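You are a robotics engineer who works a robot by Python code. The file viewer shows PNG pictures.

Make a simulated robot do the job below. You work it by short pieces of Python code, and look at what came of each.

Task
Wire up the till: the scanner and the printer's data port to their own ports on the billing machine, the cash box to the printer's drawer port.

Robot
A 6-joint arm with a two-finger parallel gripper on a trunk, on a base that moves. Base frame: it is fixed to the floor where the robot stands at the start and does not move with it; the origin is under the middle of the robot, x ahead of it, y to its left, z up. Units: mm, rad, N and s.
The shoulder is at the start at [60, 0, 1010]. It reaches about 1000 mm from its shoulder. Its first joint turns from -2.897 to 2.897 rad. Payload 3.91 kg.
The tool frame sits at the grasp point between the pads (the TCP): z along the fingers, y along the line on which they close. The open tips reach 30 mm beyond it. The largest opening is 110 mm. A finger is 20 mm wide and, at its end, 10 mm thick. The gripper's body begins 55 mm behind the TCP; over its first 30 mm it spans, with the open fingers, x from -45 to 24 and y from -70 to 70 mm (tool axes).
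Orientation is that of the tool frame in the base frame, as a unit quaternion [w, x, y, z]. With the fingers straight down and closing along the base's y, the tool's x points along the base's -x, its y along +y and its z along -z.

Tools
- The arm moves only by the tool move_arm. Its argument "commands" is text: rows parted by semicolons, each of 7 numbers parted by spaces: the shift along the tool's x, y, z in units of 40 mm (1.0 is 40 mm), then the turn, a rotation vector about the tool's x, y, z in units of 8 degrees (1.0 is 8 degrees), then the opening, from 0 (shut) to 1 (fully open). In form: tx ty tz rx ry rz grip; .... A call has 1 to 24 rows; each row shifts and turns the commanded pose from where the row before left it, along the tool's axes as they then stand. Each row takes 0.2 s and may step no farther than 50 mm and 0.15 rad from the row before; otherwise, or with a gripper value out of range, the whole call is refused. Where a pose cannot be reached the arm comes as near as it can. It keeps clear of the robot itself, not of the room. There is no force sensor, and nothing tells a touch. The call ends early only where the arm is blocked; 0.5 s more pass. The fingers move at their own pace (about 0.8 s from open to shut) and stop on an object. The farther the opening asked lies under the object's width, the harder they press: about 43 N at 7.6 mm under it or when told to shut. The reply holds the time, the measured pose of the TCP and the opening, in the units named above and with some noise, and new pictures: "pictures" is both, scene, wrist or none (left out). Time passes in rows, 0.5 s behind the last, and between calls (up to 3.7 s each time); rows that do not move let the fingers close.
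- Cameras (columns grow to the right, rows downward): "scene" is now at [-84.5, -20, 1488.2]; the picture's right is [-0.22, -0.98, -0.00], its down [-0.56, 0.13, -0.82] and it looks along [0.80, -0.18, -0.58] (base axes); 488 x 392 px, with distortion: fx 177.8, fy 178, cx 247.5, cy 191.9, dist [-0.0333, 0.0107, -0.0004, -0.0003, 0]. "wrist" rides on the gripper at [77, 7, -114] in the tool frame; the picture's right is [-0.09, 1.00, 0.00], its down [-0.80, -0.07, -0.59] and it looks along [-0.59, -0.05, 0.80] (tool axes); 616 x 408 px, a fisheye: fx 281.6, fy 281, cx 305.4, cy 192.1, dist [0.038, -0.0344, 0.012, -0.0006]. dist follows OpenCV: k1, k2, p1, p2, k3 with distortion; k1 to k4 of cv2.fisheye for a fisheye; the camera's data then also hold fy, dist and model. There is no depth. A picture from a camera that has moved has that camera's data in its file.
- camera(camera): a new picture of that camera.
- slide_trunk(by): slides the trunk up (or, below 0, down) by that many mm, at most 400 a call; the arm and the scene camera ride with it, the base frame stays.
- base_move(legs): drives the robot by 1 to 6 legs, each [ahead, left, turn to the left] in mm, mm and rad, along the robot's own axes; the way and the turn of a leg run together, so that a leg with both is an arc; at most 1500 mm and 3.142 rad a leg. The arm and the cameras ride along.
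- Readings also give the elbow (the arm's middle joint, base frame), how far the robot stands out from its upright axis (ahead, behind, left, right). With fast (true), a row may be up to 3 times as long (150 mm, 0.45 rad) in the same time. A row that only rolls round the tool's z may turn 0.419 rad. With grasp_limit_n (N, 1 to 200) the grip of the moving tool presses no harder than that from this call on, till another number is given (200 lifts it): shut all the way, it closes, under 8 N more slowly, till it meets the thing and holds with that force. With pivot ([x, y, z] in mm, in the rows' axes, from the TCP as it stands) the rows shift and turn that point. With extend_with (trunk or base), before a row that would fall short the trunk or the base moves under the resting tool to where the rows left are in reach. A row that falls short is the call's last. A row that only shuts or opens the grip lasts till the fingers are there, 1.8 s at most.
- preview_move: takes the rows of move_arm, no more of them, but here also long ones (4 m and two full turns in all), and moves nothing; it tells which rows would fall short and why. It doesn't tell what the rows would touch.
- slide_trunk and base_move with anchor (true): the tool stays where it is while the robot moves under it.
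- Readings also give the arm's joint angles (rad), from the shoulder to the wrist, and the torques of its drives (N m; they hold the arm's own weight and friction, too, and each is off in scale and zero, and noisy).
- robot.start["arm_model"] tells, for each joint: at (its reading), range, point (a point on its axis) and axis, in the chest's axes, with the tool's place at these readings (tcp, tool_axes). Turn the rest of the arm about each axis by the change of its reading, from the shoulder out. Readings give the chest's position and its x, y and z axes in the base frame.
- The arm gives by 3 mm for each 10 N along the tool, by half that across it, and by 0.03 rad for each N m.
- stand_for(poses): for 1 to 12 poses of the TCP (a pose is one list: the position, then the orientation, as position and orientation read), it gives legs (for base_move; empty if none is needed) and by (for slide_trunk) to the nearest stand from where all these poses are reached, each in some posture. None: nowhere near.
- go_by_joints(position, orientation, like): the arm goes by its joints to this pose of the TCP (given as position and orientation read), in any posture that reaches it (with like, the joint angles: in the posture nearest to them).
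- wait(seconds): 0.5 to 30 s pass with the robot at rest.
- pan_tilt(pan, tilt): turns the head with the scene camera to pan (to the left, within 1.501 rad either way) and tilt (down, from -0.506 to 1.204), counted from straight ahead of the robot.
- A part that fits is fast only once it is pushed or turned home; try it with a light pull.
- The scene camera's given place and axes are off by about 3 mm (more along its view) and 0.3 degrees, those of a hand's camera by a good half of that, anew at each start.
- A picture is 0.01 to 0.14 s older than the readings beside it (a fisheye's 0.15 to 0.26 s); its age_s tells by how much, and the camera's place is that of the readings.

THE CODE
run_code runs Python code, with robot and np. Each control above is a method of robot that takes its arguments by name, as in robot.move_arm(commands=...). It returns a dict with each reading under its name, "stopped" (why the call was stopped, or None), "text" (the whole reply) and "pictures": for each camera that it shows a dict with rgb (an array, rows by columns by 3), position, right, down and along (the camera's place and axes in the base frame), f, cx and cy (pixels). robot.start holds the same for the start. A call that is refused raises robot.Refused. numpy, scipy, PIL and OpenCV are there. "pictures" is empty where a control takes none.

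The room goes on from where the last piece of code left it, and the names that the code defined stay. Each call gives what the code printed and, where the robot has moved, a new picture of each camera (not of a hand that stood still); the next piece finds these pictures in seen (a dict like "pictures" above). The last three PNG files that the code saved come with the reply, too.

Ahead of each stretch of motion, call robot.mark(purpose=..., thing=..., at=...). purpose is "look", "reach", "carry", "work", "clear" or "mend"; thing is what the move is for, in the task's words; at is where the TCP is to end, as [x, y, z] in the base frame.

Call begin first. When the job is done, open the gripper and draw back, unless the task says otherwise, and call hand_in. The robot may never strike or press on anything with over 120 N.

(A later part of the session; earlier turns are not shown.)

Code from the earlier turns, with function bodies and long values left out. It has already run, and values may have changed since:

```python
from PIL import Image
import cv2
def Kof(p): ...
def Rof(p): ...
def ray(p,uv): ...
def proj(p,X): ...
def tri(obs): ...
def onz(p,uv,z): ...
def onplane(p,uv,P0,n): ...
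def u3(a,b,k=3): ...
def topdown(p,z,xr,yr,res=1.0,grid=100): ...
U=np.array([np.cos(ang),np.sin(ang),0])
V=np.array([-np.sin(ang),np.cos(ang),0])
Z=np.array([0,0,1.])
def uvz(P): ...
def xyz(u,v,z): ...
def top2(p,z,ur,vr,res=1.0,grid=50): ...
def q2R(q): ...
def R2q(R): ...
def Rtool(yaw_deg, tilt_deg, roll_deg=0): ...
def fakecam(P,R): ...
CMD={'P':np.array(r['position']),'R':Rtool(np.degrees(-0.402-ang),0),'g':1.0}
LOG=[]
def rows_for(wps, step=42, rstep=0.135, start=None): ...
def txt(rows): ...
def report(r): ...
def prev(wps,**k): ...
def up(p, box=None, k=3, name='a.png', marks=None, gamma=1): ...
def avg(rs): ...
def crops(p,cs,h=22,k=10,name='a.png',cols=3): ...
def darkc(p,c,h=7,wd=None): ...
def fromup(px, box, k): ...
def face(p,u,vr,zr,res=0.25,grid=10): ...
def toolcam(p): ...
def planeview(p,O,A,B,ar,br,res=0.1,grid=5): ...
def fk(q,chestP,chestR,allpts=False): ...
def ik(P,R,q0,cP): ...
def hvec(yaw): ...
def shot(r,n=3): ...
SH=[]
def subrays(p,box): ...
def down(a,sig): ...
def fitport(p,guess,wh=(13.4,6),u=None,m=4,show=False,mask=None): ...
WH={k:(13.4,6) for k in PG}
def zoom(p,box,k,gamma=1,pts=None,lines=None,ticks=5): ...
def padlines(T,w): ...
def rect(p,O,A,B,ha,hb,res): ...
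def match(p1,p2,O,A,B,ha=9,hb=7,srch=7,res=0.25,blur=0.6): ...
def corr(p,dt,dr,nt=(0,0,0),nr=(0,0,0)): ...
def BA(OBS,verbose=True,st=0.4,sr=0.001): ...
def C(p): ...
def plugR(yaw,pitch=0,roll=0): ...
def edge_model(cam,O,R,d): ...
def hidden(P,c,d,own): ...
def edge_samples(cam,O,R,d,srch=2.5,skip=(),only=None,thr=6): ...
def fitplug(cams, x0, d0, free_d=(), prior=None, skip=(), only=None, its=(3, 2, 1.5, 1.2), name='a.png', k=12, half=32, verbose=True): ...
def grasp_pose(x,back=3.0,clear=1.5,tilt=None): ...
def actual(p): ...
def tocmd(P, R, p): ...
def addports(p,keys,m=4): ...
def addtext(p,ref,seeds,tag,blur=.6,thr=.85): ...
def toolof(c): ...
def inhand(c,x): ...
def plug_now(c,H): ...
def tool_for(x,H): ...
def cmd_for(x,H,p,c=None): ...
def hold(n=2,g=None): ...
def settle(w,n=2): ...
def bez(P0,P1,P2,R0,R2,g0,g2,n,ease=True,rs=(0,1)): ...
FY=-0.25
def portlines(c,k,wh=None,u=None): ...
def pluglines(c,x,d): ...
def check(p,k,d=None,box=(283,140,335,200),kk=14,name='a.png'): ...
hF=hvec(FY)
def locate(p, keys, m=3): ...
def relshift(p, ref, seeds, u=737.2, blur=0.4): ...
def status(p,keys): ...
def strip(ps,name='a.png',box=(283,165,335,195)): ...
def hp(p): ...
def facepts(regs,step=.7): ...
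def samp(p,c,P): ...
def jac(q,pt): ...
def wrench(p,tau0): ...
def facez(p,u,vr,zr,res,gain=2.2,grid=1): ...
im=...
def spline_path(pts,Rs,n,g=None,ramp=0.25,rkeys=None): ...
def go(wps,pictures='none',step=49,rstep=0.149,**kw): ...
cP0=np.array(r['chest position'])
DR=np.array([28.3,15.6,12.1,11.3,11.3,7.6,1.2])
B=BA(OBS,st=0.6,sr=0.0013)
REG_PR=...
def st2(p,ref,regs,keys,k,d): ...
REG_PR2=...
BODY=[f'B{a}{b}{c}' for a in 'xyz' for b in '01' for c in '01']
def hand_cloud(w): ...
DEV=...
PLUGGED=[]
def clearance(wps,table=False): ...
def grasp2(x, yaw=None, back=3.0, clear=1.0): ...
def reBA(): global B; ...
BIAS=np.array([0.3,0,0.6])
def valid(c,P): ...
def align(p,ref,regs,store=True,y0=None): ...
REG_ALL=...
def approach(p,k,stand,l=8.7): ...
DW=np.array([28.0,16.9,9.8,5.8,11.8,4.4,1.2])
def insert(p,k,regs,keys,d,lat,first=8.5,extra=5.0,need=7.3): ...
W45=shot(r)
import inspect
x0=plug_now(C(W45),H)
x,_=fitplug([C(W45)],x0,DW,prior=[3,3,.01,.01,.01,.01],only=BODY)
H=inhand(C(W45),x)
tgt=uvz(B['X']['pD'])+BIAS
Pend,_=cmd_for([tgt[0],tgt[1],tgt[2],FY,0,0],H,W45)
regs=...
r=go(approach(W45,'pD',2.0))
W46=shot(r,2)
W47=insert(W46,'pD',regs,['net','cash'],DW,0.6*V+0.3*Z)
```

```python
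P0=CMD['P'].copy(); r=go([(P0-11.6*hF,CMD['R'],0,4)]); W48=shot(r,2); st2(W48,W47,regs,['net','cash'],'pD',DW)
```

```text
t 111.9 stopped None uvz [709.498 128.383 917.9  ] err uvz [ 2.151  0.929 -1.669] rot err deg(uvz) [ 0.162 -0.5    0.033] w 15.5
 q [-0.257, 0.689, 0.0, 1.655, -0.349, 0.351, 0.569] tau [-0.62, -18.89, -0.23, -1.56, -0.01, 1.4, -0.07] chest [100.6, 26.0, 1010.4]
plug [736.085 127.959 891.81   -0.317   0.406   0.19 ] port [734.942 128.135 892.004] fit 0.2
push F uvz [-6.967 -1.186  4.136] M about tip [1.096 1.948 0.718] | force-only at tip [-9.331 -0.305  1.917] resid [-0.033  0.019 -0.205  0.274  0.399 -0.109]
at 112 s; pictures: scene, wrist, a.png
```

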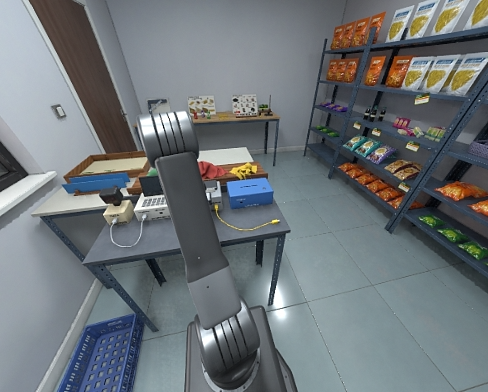

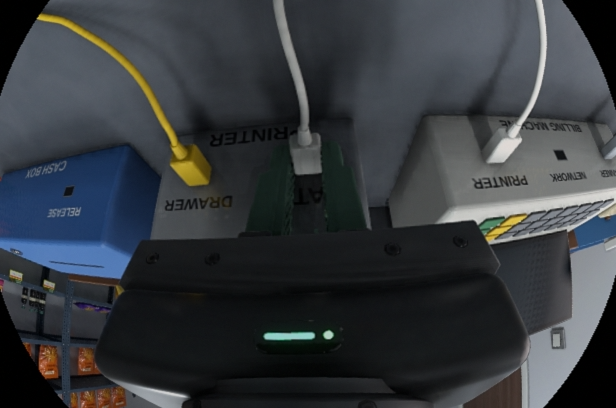

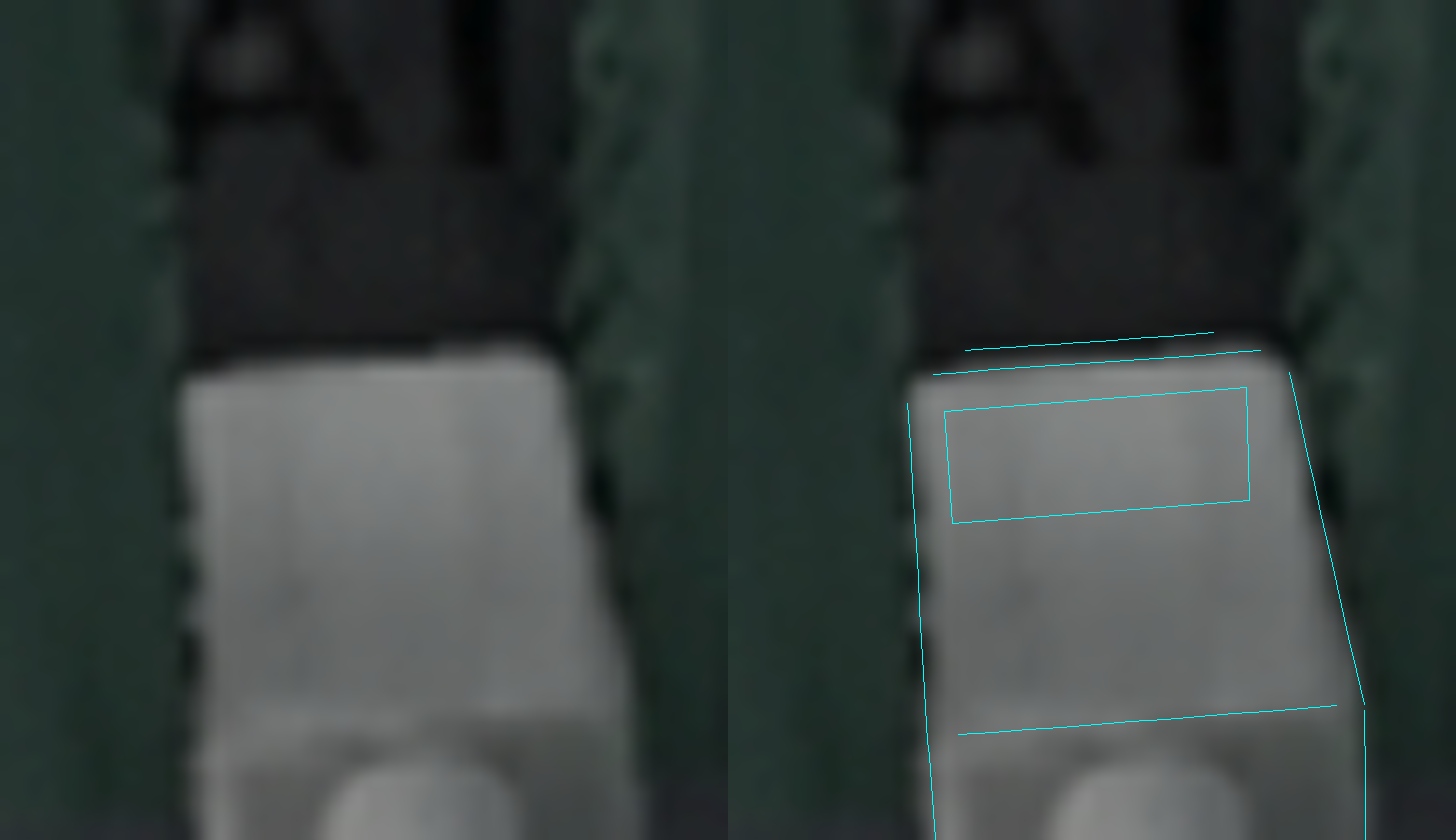

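```python
PLUGGED.append('pD')
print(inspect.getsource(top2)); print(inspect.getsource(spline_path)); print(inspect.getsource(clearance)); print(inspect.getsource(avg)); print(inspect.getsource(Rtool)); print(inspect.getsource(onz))
S=avg([robot.camera(camera='scene') for _ in range(4)])
im=top2(S,857,(520,760),(-300,150),0.5,50)
print(type(im))
```

```text
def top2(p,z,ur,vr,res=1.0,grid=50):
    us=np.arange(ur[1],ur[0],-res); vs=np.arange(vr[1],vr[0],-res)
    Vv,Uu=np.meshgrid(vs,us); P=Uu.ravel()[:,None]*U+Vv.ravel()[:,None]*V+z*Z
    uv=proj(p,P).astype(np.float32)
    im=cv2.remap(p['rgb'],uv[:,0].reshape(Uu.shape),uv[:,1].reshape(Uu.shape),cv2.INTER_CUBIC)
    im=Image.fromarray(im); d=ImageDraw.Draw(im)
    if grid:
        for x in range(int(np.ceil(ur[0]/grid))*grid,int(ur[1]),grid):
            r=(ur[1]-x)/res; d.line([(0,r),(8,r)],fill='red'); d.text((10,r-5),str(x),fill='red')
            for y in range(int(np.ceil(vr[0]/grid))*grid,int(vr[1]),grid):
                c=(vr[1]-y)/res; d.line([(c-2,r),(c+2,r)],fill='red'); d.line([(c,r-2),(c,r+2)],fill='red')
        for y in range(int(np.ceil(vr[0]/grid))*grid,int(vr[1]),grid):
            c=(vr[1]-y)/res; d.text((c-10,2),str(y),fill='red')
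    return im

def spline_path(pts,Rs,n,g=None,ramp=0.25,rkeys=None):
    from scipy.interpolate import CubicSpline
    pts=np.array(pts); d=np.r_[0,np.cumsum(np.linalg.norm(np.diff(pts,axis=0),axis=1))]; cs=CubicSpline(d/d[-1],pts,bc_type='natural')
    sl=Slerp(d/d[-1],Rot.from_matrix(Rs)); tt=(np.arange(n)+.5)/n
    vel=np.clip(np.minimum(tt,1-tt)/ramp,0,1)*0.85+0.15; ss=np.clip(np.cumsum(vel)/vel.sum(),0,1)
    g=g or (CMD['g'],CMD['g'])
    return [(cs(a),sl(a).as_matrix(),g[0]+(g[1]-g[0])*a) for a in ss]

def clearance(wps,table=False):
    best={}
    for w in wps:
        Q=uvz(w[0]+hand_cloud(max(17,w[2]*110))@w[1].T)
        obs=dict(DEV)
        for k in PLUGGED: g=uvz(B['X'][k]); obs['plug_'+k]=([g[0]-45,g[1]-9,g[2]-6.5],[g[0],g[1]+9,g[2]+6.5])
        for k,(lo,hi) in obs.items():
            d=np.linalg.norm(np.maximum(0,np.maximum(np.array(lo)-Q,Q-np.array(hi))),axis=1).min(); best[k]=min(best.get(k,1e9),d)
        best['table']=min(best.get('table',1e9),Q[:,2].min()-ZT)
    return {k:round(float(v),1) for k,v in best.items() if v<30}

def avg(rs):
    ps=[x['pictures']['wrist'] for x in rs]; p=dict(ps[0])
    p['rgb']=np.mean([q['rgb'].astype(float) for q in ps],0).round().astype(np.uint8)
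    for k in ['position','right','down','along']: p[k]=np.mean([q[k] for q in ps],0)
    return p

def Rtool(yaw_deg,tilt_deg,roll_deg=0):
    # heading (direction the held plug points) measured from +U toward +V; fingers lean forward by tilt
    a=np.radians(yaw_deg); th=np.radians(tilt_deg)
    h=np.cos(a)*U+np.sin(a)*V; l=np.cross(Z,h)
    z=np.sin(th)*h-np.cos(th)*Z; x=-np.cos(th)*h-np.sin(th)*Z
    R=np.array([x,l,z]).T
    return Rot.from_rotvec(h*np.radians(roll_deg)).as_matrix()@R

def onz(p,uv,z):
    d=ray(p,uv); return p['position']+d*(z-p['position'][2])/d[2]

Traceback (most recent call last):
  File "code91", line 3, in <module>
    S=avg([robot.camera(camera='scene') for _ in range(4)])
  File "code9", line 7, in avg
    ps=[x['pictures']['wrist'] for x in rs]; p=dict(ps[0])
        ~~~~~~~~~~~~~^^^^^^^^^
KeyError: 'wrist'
at 112 s; pictures: none, as the robot has not moved
```

```python
ps=[robot.camera(camera='scene')['pictures']['scene'] for _ in range(4)]
S=dict(ps[0]); S['rgb']=np.mean([q['rgb'].astype(float) for q in ps],0).round().astype(np.uint8)
top2(S,857,(520,760),(-300,150),0.5,50).save('a.png')
top2(C(W48),857,(520,760),(-300,150),0.5,50).save('b.png')
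print(DEV)
```

```text
{'scanner': ([737, 496, 851], [850, 589, 928]), 'scanhead': ([760, 510, 928], [850, 575, 1060]), 'bill': ([735.5, 211, 851], [900, 451, 932]), 'screen': ([815, 230, 930], [860, 430, 1060]), 'printer': ([734.5, 23, 851], [880, 164, 947]), 'lid': ([770, 35, 947], [880, 150, 975]), 'cash': ([733, -260, 851], [900, -18, 938])}
at 112 s; pictures: a.png, b.png
```

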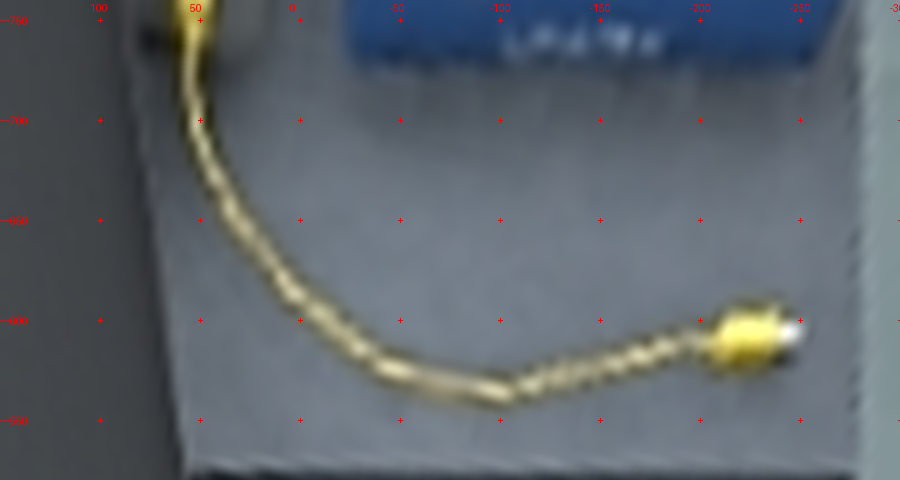

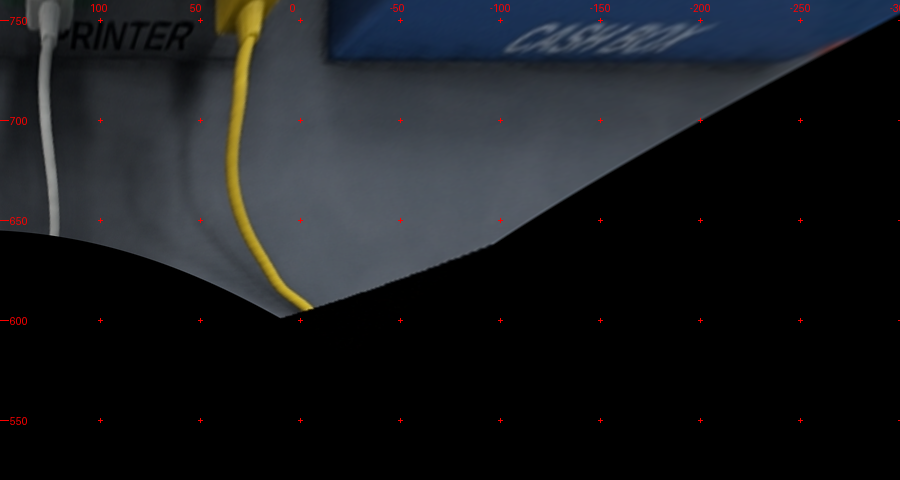

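```python
xY=np.array([593,-239,857.0,-85,0,0])
Pg,Rg=grasp2(xY,clear=1.4); print('grasp',uvz(Pg))
Ppre=Pg+30*Z-10*hvec(-85)
P0=CMD['P']+2.2*hF; R0=CMD['R']
rel=[(P0,R0,0),(P0,R0,0.29)]
P1=P0-10*U+20*Z
pts=[P0,P1,xyz(655,95,975),xyz(600,-60,965),Ppre+xyz(0,25,22),Ppre]
Rs=[R0,R0,Rtool(-10,27),Rtool(-50,27),Rtool(-82,27),Rg]
path=spline_path(pts,Rs,16,g=(0.29,0.32))
for w in path: print(uvz(w[0]).round(0),clearance([w]))
rows,end=rows_for(rel+settle(path,1),49,0.149); print(len(rows)); print(robot.preview_move(commands=txt(rows))['text'])
```

```text
grasp [ 590.775 -213.567  883.67 ]
[706. 128. 927.] {'printer': 5.8, 'plug_pD': 6.7}
[699. 127. 941.] {'printer': 12.9, 'plug_pD': 12.4}
[685. 121. 956.] {'printer': 25.1, 'plug_pD': 26.5}
[664. 104. 971.] {}
[643.  80. 979.] {}
[628.  53. 981.] {}
[616.  22. 979.] {}
[608. -10. 973.] {}
[602. -43. 968.] {}
[598. -77. 963.] {}
[ 594. -111.  959.] {}
[ 592. -142.  952.] {}
[ 590. -168.  942.] {}
[ 590. -186.  930.] {}
[ 590. -198.  920.] {}
[ 590. -204.  914.] {}
19
every row is in reach
at 112 s; pictures: scene, wrist
```

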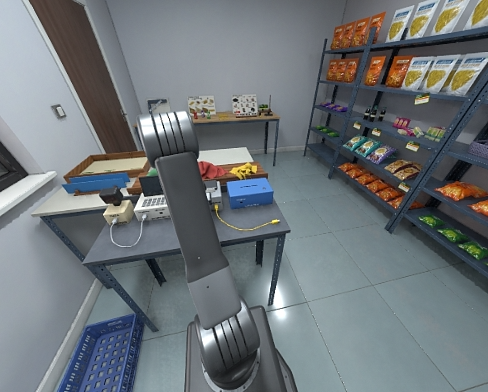

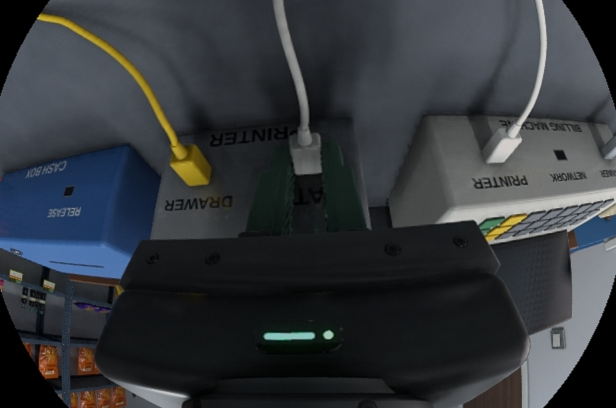

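```python
q=np.array(W48['q']); cPn=np.array(LOG[-1]['chest']['position']) if isinstance(LOG[-1].get('chest'),dict) else cP0
print(cPn,cP0)
for w in path+[(Pg,Rg,0)]:
    q,e=ik(w[0],w[1],q,cPn); print(q.round(2),round(e,2))
print([ (j['range']) for j in robot.start['arm_model']['joints']] if 'joints' in robot.start['arm_model'] else robot.start['arm_model'])
```

```text
[  99.    25.3 1010.4] [  99.    25.3 1010.4]
[-0.26  0.67  0.    1.65 -0.33  0.38  0.55] 0.0
[-0.26  0.64  0.    1.66 -0.32  0.41  0.54] 0.0
[-0.27  0.59  0.    1.7  -0.37  0.43  0.64] 0.0
[-0.26  0.53  0.    1.76 -0.42  0.45  0.75] 0.0
[-0.23  0.48  0.    1.82 -0.49  0.47  0.89] 0.0
[-0.19  0.45  0.    1.86 -0.57  0.49  1.05] 0.0
[-0.14  0.45  0.    1.89 -0.63  0.51  1.19] 0.0
[-0.08  0.45  0.    1.91 -0.67  0.53  1.31] 0.0
[-0.02  0.47  0.    1.9  -0.71  0.54  1.4 ] 0.0
[ 0.05  0.5   0.    1.88 -0.72  0.58  1.49] 0.0
[ 0.11  0.53  0.    1.85 -0.72  0.62  1.56] 0.0
[ 0.17  0.57  0.    1.81 -0.71  0.66  1.63] 0.0
[ 0.21  0.61  0.    1.76 -0.71  0.7   1.71] 0.0
[ 0.25  0.65  0.    1.74 -0.72  0.7   1.76] 0.0
[ 0.27  0.68  0.    1.73 -0.73  0.69  1.77] 0.0
[ 0.28  0.7   0.    1.72 -0.74  0.68  1.79] 0.0
[ 0.31  0.76  0.    1.73 -0.81  0.62  1.85] 0.0
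{'at': [0.75765, 0.00628, 0.0, 1.30882, 0.00017, 1.82596, -0.7559], 'range': [[-2.86234, 2.86234], [-1.46608, 2.05949], [0.0, 0.0], [0.03491, 2.6529], [-2.86234, 2.86234], [-2.00713, 2.00713], [-3.00197, 3.00197]], 'point': [[60.1, 0.4, -179.9], [60.1, 0.5, 0.1], [60.7, 0.0, 129.1], [25.8, 33.2, 430.4], [116.0, -52.1, 411.2], [243.3, -262.1, 473.2], [243.3, -262.2, 403.2]], 'axis': [[-0.0001, -0.0005, -1.0], [0.6872, 0.7265, -0.0004], [0.0, 0.0, 0.0], [0.6872, 0.7265, -0.0004], [0.7029, -0.6648, 0.2531], [0.6872, 0.7265, -0.0003], [0.0003, -0.0007, -1.0]], 'slides': [False, False, False, False, False, False, False], 'tcp': [243.4, -262.3, 268.2], 'tool_axes': [[-1.0, 0.0017, -0.0004], [0.0017, 1.0, -0.0007], [0.0003, -0.0007, -1.0]]}
at 112 s; pictures: none, as the robot has not moved
```

```python
robot.mark(purpose="clear",thing="printer's data lead",at=[float(a) for a in P1])
r=go(rel+[(P0-4*U+9*Z,R0,0.29),(P1,R0,0.29)])
robot.mark(purpose="reach",thing="cash box lead's free plug",at=[float(a) for a in Ppre])
pts=[P1,xyz(655,95,975),xyz(600,-60,965),Ppre+xyz(0,25,22),Ppre]
Rs=[R0,Rtool(-10,27),Rtool(-50,27),Rtool(-82,27),Rg]
path=spline_path(pts,Rs,15,g=(0.29,0.32))
print(clearance(path))
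r=go(settle(path,1)); W49=shot(r,3)
x,_=fitplug([C(W49)],xY,DR,prior=[9,9,.3,9,.5,.5],its=(8,5,3,2,1.5,1.2),half=48,k=8)
```

```text
t 114.2 stopped None uvz [697.273 129.236 938.9  ] err uvz [-2.273  1.792 -0.669] rot err deg(uvz) [-0.335  0.136  0.077] w 31.3
 q [-0.269, 0.641, 0.0, 1.66, -0.323, 0.408, 0.546] tau [-0.11, -18.16, -0.22, -5.78, -0.91, -0.36, 0.03] chest [99.0, 25.4, 1009.3]
{'printer': 18.0, 'plug_pD': 15.5}
t 118.3 stopped None uvz [ 587.588 -202.499  913.3  ] err uvz [-2.315  1.106 -0.37 ] rot err deg(uvz) [ 0.132  0.129 -0.232] w 34.7
 q [0.279, 0.696, 0.0, 1.724, -0.735, 0.684, 1.784] tau [-0.18, -18.68, -0.15, -4.68, -0.79, 0.19, 0.01] chest [98.9, 25.8, 1009.9]
pose [ 589.493 -233.611  858.419  -85.326    0.185   -0.44 ] sd [0.14  0.85  0.665 0.339 0.402 1.081] dims [28.3 15.6 12.1 11.3 11.3  7.6  1.2] rms 0.77 [99]
at 118 s; pictures: scene, wrist, a.png
```

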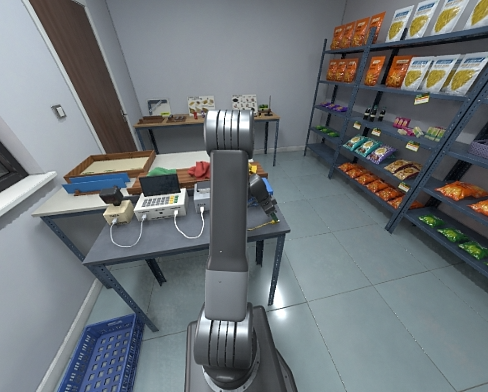

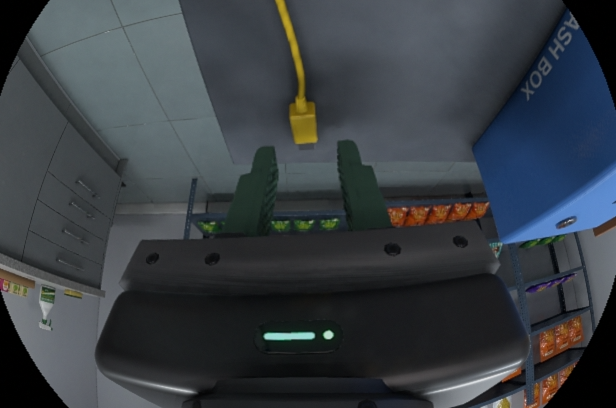

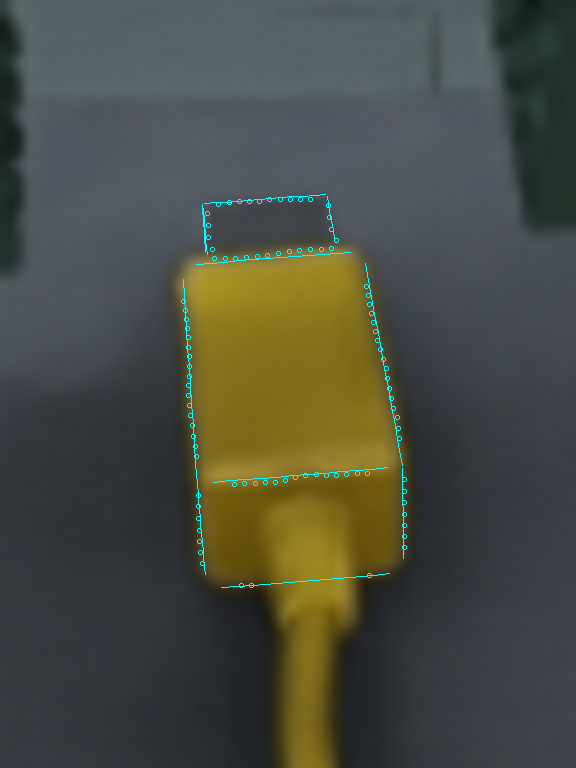

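```python
x,_=fitplug([C(W49)],[x[0],x[1]-1.5,857.0,x[3],0,0],DR,prior=[9,9,.02,9,.02,.02],half=48,k=8)
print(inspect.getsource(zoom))
for i,p in enumerate(SH): print(i,uvz(p['tcp']).round(0),round(p['w'],1))
```

```text
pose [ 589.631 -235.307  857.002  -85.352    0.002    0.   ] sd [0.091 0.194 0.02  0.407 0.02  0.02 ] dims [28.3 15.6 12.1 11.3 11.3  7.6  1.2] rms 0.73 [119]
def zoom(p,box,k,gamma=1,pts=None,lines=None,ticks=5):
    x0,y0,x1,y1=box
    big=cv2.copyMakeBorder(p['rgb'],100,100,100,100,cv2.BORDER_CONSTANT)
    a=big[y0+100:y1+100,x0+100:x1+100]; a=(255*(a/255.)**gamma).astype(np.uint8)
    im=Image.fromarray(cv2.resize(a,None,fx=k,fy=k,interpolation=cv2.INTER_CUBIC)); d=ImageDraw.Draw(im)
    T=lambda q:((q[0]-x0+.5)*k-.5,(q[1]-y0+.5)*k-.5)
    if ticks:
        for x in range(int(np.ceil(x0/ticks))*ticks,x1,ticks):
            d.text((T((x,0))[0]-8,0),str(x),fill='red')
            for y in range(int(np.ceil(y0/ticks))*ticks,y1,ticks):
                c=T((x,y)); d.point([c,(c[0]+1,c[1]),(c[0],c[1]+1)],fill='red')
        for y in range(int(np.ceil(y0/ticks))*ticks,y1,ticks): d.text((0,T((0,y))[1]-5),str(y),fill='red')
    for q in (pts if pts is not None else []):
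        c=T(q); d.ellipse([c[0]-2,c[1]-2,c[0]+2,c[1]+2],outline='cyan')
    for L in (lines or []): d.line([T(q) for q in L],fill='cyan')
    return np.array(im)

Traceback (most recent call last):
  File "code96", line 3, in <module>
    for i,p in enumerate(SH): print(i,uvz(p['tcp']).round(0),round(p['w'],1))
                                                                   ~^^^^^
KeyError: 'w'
at 118 s; pictures: a.png
```

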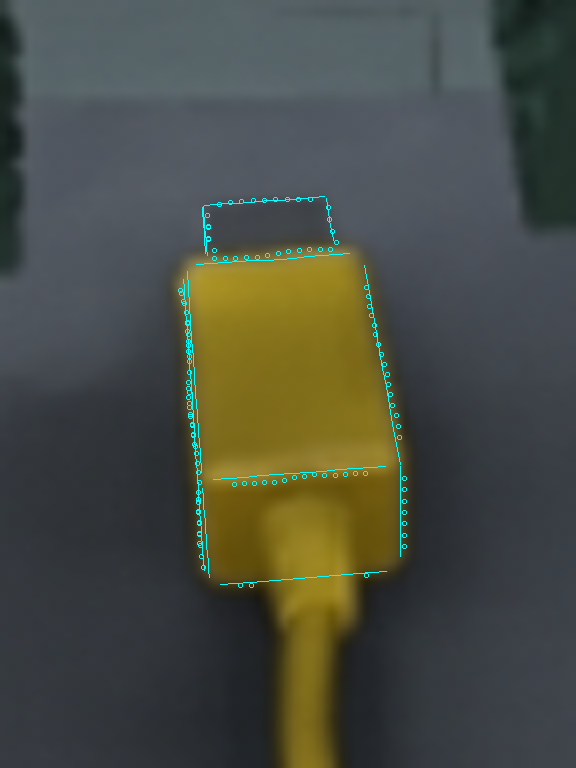

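```python
for i,p in enumerate(SH): print(i,uvz(p['tcp']).round(0),p.get('w'))
```

```text
0 [ 575.  218. 1012.] None
1 [628. 386. 930.] 39.6
2 [627. 402. 885.] 30.8
3 [629. 402. 883.] 14.8
4 [688. 546. 920.] 14.8
5 [696. 543. 918.] 14.8
6 [699. 543. 916.] 14.8
7 [696. 542. 919.] 14.8
8 [696. 542. 919.] 14.8
9 [699. 543. 917.] 14.8
10 [701. 543. 920.] 14.8
11 [683.  57. 918.] 14.8
12 [696.  56. 918.] 14.8
13 [702.  56. 918.] 14.8
14 [709.  57. 918.] 14.8
15 [710.  57. 918.] 14.8
16 [709.  57. 917.] 14.8
17 [671. 183. 908.] 33.8
18 [673. 191. 882.] 15.8
19 [690. 544. 918.] 15.8
20 [704. 543. 919.] 15.8
21 [708. 542. 919.] 15.8
22 [713. 544. 919.] 15.8
23 [714. 543. 918.] 15.8
24 [713. 543. 918.] 15.8
25 [713. 543. 918.] 15.8
26 [614. 264. 906.] 26.8
27 [620. 220. 884.] 26.8
28 [617. 253. 881.] 26.8
29 [617. 253. 882.] 15.7
30 [690. 406. 919.] 15.7
31 [702. 408. 921.] 15.7
32 [707. 408. 919.] 15.7
33 [715. 408. 921.] 15.4
34 [714. 408. 921.] 15.4
35 [585. 244. 909.] 33.0
36 [585. 251. 883.] 15.8
37 [688. 259. 920.] 15.8
38 [701. 256. 919.] 15.8
39 [705. 257. 919.] 15.8
40 [711. 257. 919.] 15.8
41 [711. 258. 919.] 15.8
42 [597. 100. 908.] 31.6
43 [605.  93. 882.] 15.5
44 [688. 129. 920.] 15.5
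45 [698. 128. 920.] 15.5
46 [704. 128. 919.] 15.5
47 [709. 128. 919.] 15.5
48 [709. 128. 918.] 15.5
49 [ 588. -202.  913.] 34.7
at 118 s; pictures: none, as the robot has not moved
```

```python
A=zoom(SH[1],(275,90,335,170),10,.7,ticks=0)[::-1,::-1]; Bq=zoom(W49,(275,90,335,170),10,.7,ticks=0)[::-1,::-1]
Image.fromarray(np.hstack([A,Bq])).save('a.png')
# cash port vs drawer port seen from earlier views
def face(p,k,half=14,res=0.05):
    g=uvz(B['X'][k]); vs=np.arange(g[1]+half,g[1]-half,-res); zs=np.arange(g[2]+half*.8,g[2]-half*.8,-res)
    Vv,Zz=np.meshgrid(vs,zs); P=g[0]*U+Vv.ravel()[:,None]*V+Zz.ravel()[:,None]*Z
    uv=proj(C(p),P).astype(np.float32); a=cv2.remap(p['rgb'],uv[:,0].reshape(Vv.shape),uv[:,1].reshape(Vv.shape),cv2.INTER_CUBIC)
    return (255*(a/255.)**.6).astype(np.uint8)
Image.fromarray(np.hstack([face(SH[11],'pDr'),face(SH[11],'cash'),face(SH[16],'cash')])).save('b.png')
```

```text
at 118 s; pictures: a.png, b.png
```

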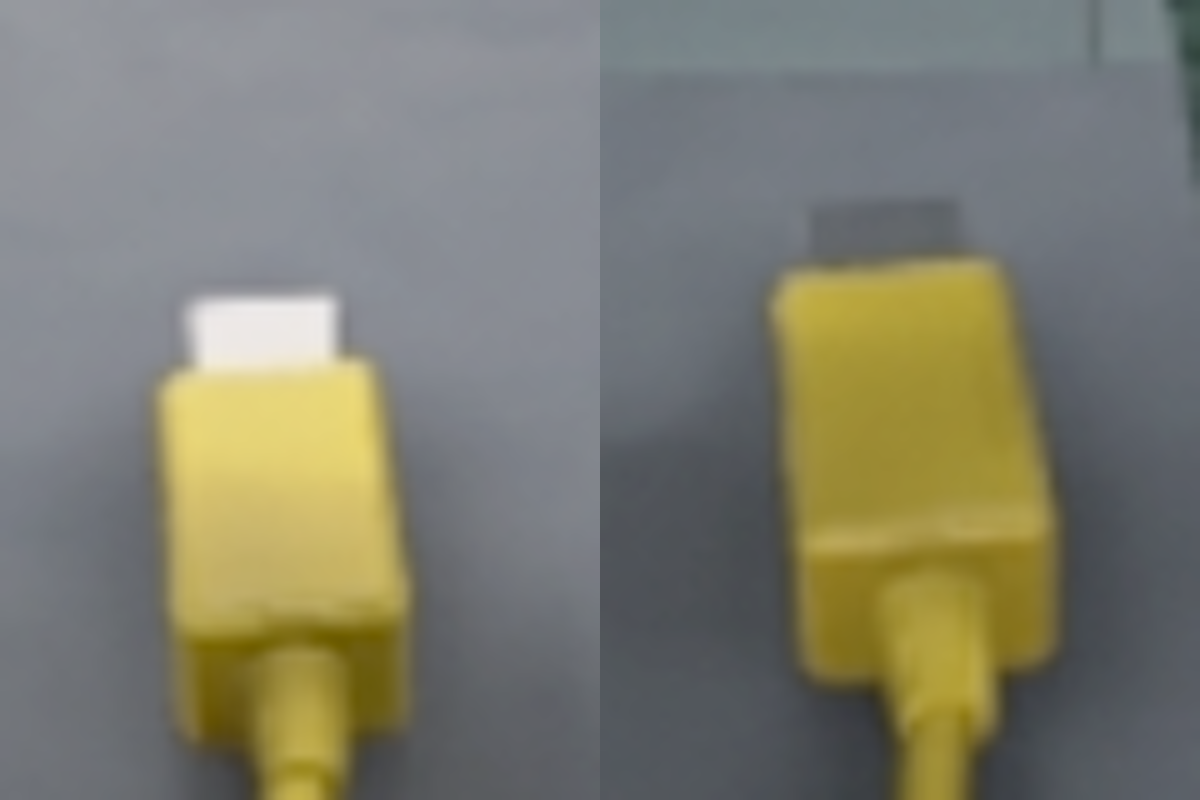

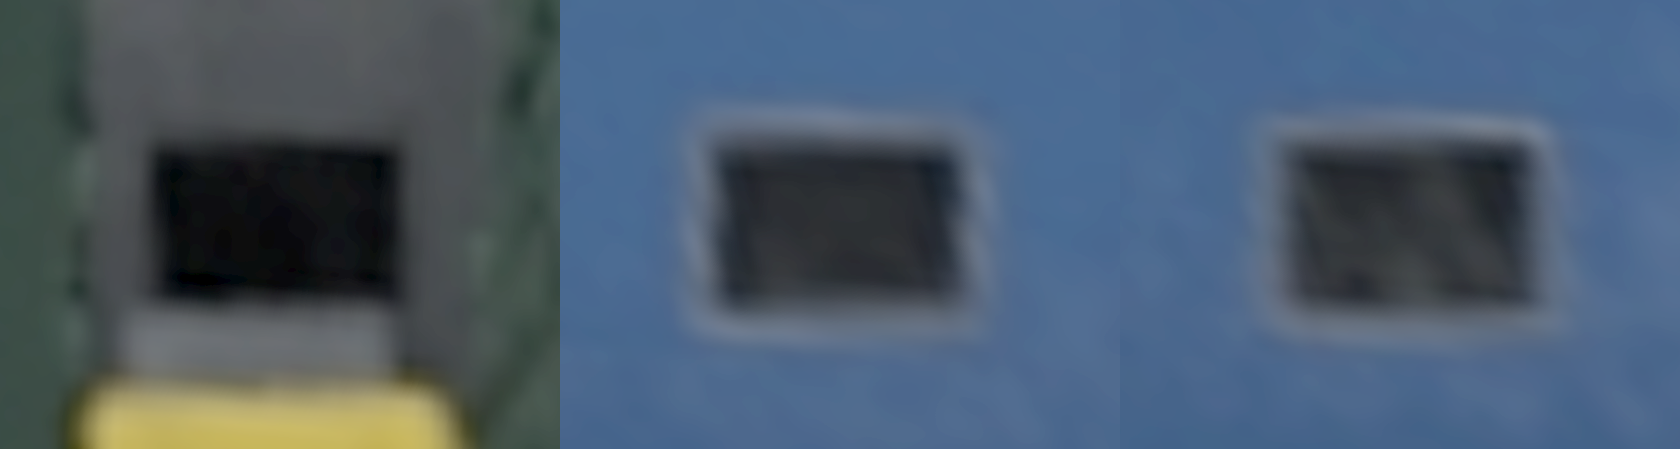

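```python
xg=x.copy(); xg[1]+=0.6
Pg,Rg=grasp2(xg,clear=1.6); Pa,Ra=toolof(C(W49)); Pc=CMD['P']+(Pg-Pa); Rc=Rg@Ra.T@CMD['R']; print(uvz(Pg),uvz(Pc))
robot.mark(purpose="reach",thing="cash box lead's free plug",at=[float(a) for a in Pg])
r=go([(Pc+7*Z,Rc,.3,20),(Pc,Rc,.3),(Pc,Rc,.3),(Pc,Rc,0)]); W50=shot(r,3)
x,_=fitplug([C(W50)],[xg[0],xg[1],857.0,xg[3],0,0],DR,prior=[9,9,1,9,1,.5],its=(5,3,2,1.5,1.2))
x,_=fitplug([C(W50)],[x[0],x[1],857.0,x[3],0,0],DR,prior=[9,9,.05,9,.05,.05],its=(3,2,1.5,1.2),name='b.png')
print(inhand(C(W50),x))
```

```text
[ 587.563 -209.262  883.87 ] [ 589.284 -210.291  883.047]
t 119.8 stopped None uvz [ 588.008 -209.065  883.9  ] err uvz [-1.275  1.227  0.853] rot err deg(uvz) [ 0.261 -0.029  0.179] w 14.9
 q [0.298, 0.757, 0.0, 1.745, -0.815, 0.616, 1.868] tau [0.28, -18.87, -0.28, -3.88, -0.68, 0.15, 0.0] chest [98.9, 25.8, 1009.9]
pose [ 590.499 -236.207  856.83   -85.427    0.382    0.29 ] sd [0.102 0.695 0.417 0.257 0.325 0.653] dims [28.3 15.6 12.1 11.3 11.3  7.6  1.2] rms 0.65 [96]
pose [ 590.456 -235.805  856.999  -85.493    0.009    0.002] sd [0.089 0.156 0.05  0.244 0.052 0.05 ] dims [28.3 15.6 12.1 11.3 11.3  7.6  1.2] rms 0.57 [93]
(array([-12.173,  -0.344,  36.206]), array([[-0.892,  0.   , -0.452],
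       [ 0.   ,  1.   ,  0.   ],
       [ 0.452,  0.   , -0.892]]))
at 120 s; pictures: scene, wrist, a.png, b.png
```

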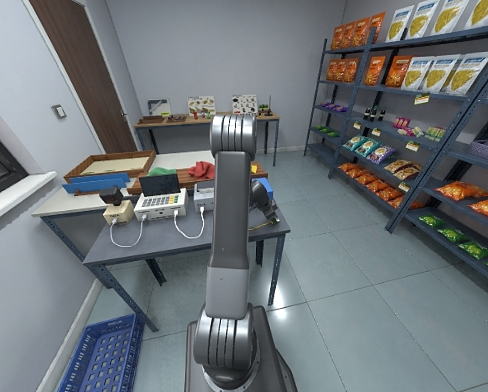

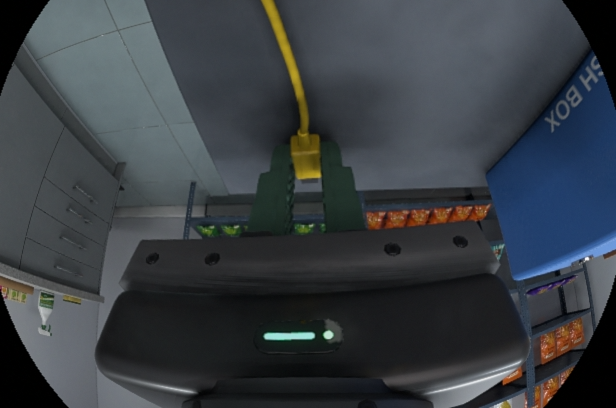

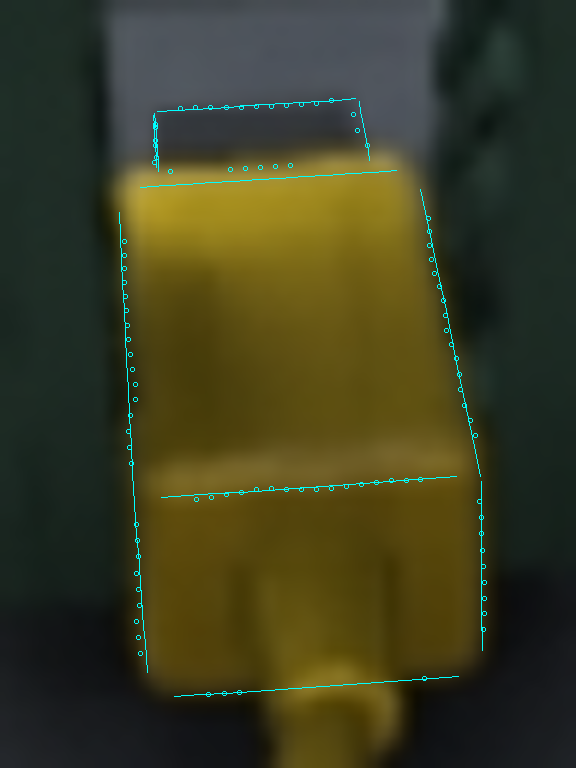

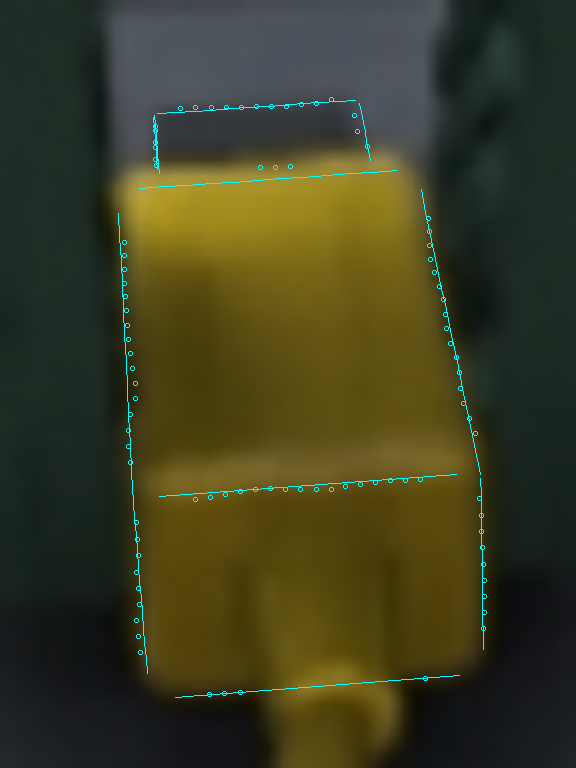

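```python
H=inhand(C(W50),x); H[0][1]=-0.2
g=uvz(B['X']['cash']); Pt,Rt=tool_for([g[0]-24,g[1]-1,g[2]-0.3,FY,0,0],H); print(uvz(Pt))
P0=CMD['P'].copy(); R0=CMD['R'].copy()
pts=[P0,P0+xyz(1,6,18),xyz(612,-150,930),xyz(650,-92,926),Pt]
Rs=[R0,Rtool(-82,27),Rtool(-45,27),Rtool(-10,27),Rt]
path=spline_path(pts,Rs,15,g=(0,0))
print([uvz(w[0]).round(0).tolist() for w in path],clearance(path))
rows,_=rows_for(settle(path,2),49,0.149); print(len(rows))
assert len(rows)<=22
robot.mark(purpose="carry",thing="cash box lead's free plug to the cash box's port",at=[float(a) for a in Pt])
r=go(settle(path,2)); W51=shot(r,3)
print(REG_PR,REG_PR2,REG_ALL)
```

```text
[682.85  -78.869 918.399]
[[589.0, -209.0, 887.0], [590.0, -207.0, 895.0], [591.0, -202.0, 905.0], [594.0, -192.0, 915.0], [600.0, -179.0, 923.0], [606.0, -164.0, 928.0], [613.0, -147.0, 930.0], [620.0, -131.0, 931.0], [628.0, -117.0, 931.0], [637.0, -104.0, 929.0], [648.0, -93.0, 926.0], [661.0, -86.0, 924.0], [671.0, -82.0, 921.0], [679.0, -80.0, 919.0], [683.0, -79.0, 918.0]] {'cash': 27.6, 'table': 5.0}
21
t 124.1 stopped None uvz [682.415 -76.994 917.6  ] err uvz [-0.435  1.874 -0.799] rot err deg(uvz) [-0.     0.282 -0.14 ] w 14.7
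 q [0.169, 0.668, 0.0, 1.592, 0.173, 0.424, -0.3] tau [0.17, -18.6, -0.22, -5.71, -0.74, -0.47, 0.01] chest [99.0, 25.9, 1009.9]
[(108, 148, 905, 920), (119, 137, 886, 898), (98, 130, 856, 868), (235, 282, 905, 920), (248, 266, 886, 898), (-102, -55, 905, 920), (-88, -69, 884, 900), (-175, -95, 856, 868)] [(108, 148, 905, 920), (119, 137, 886, 898), (235, 282, 905, 920), (248, 266, 886, 898), (-102, -55, 905, 920), (-88, -69, 884, 900), (-175, -95, 856, 868)] [(382, 433, 905, 920), (398, 416, 886, 898), (305, 360, 905, 920), (323, 341, 884, 900), (282, 388, 856, 868), (235, 282, 905, 920), (248, 266, 886, 898), (108, 148, 905, 920), (119, 137, 886, 898), (62, 130, 856, 868), (-102, -55, 905, 920), (-88, -69, 884, 900), (-175, -95, 856, 868), (505, 580, 856, 868), (520, 565, 905, 920)]
at 124 s; pictures: scene, wrist
```

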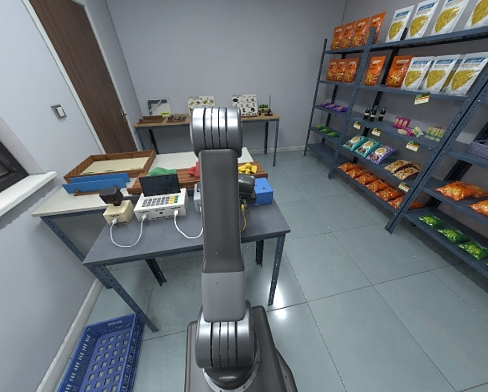

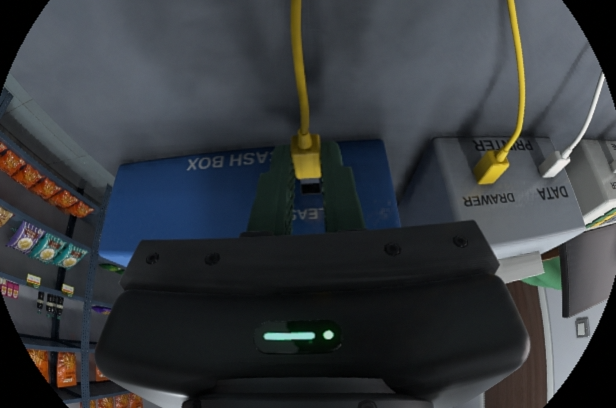

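```python
check(W51,'cash',d=DR)
print(WH)
c=C(W51); g=uvz(B['X']['cash'])
for m in (2,3,4): print(fitport(c,g,WH['cash'],m=m))
def facev(p,vr,zr,res=0.25,u=734.3):
    vs=np.arange(vr[1],vr[0],-res); zs=np.arange(zr[1],zr[0],-res)
    Vv,Zz=np.meshgrid(vs,zs); P=u*U+Vv.ravel()[:,None]*V+Zz.ravel()[:,None]*Z
    uv=proj(C(p),P).astype(np.float32); a=cv2.remap(p['rgb'],uv[:,0].reshape(Vv.shape),uv[:,1].reshape(Vv.shape),cv2.INTER_CUBIC)
    return (255*(a/255.)**.7).astype(np.uint8)
Image.fromarray(np.vstack([facev(p,(-200,170),(848,930)) for p in (W51,SH[11],SH[44])])).save('b.png')
```

```text
{'scan': (13.4, 6), 'bS': (13.4, 6), 'net': (13, 9.5), 'bP': (13.4, 6), 'pD': (13.4, 6), 'pDr': (13, 9.5), 'cash': (13, 9.5)}
(array([310.484, 187.935]), array([-77.565, 891.735,  14.256,   7.442,   0.772]), np.float64(12.555603558542755))
(array([310.381, 187.926]), array([-77.638, 891.723,  14.515,   7.518,   0.822]), np.float64(16.815023245423344))
(array([310.268, 187.935]), array([-77.718, 891.723,  14.686,   7.583,   0.867]), np.float64(19.60332777520883))
at 124 s; pictures: a.png, b.png
```

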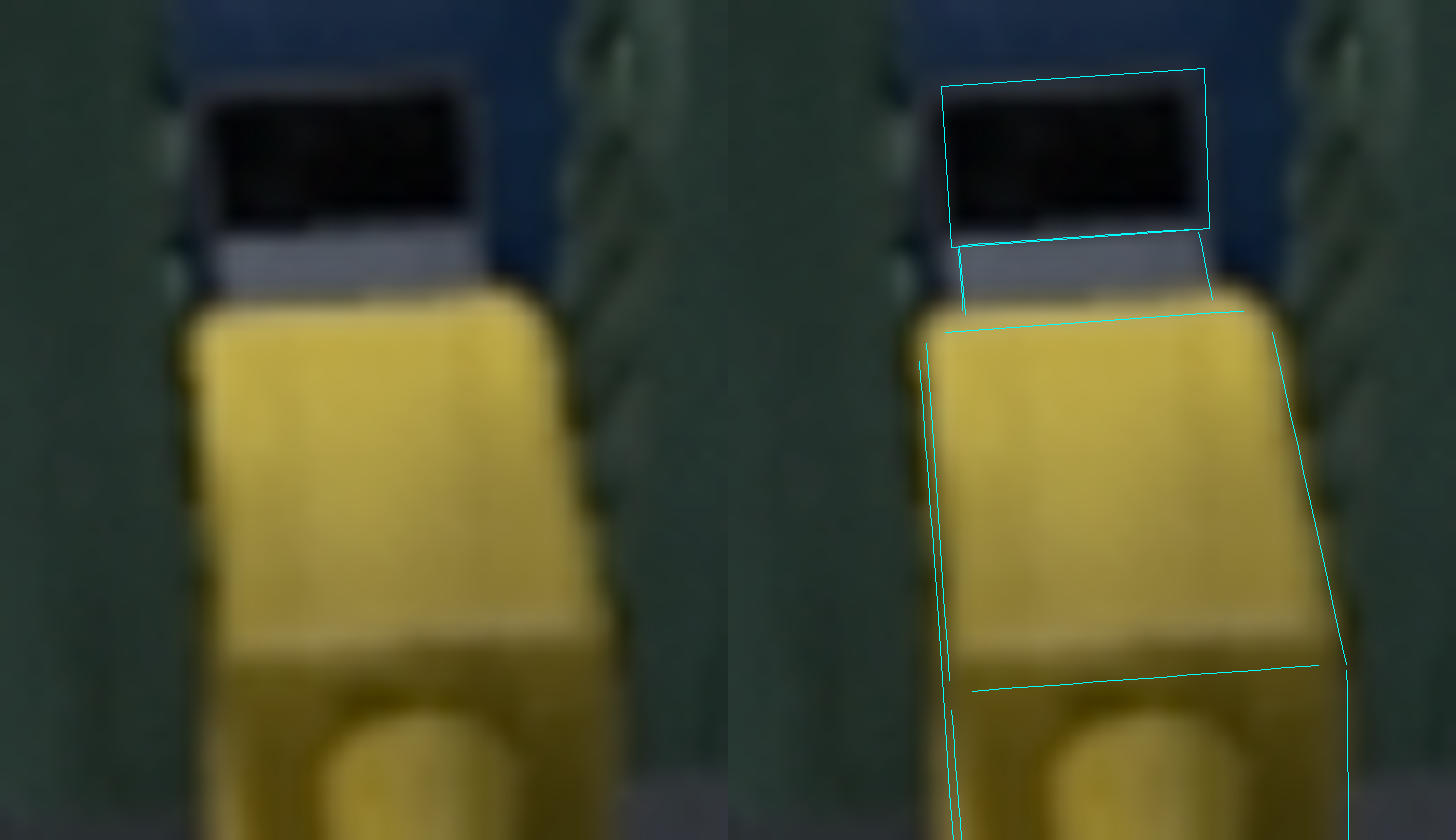

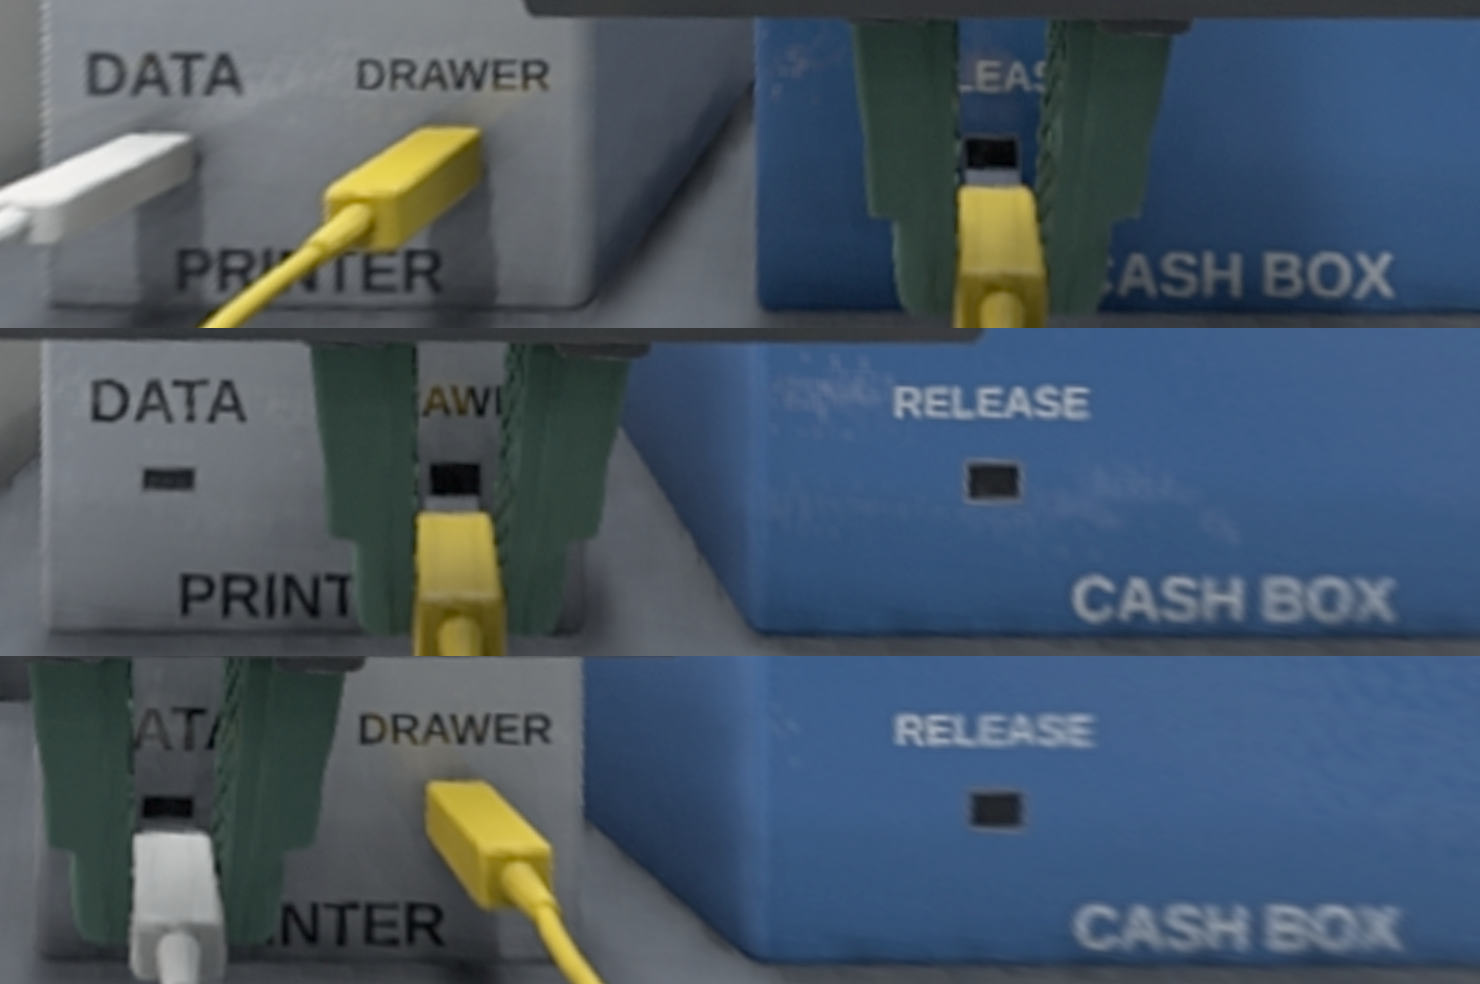

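```python
addtext(W51,SH[11],[(138,912),(120,912),(-125,862),(-152,862),(-168,862)],'c1')
addtext(W51,SH[44],[(68,912),(46,912),(72,862),(-125,862),(-152,862),(-168,862)],'c2')
x0=plug_now(C(W51),H); print(x0)
x,_=fitplug([C(W51)],x0,DR,prior=[3,3,.3,.01,1.5,.01],its=(4,3,2,1.5,1.2))
Image.fromarray(np.hstack([zoom(p,(283,125,335,200),10,.7,ticks=0)[::-1,::-1] for p in (W50,W51,SH[11])])).save('b.png')
```

```text
138 912 (0.96, array([ 1.6 , -0.36]))
120 912 (0.96, array([ 1.4 , -0.28]))
-125 862 (0.96, array([-0.1 , -0.81]))
-152 862 (0.92, array([-0.37, -0.77]))
-168 862 (0.91, array([-0.43, -0.99]))
68 912 (0.95, array([ 1.16, -0.47]))
46 912 (0.98, array([ 1.11, -0.28]))
72 862 (0.92, array([ 1.11, -0.65]))
-125 862 (0.94, array([ 0.58, -0.76]))
-152 862 (0.89, array([ 0.48, -0.7 ]))
-168 862 (0.87, array([ 0.67, -0.89]))
[708.486 -77.351 891.498  -0.245  -0.19    0.057]
pose [709.758 -77.321 891.445  -0.245  -1.369   0.057] sd [0.526 0.085 0.289 0.01  0.323 0.01 ] dims [28.3 15.6 12.1 11.3 11.3  7.6  1.2] rms 0.81 [114]
at 124 s; pictures: a.png, b.png
```

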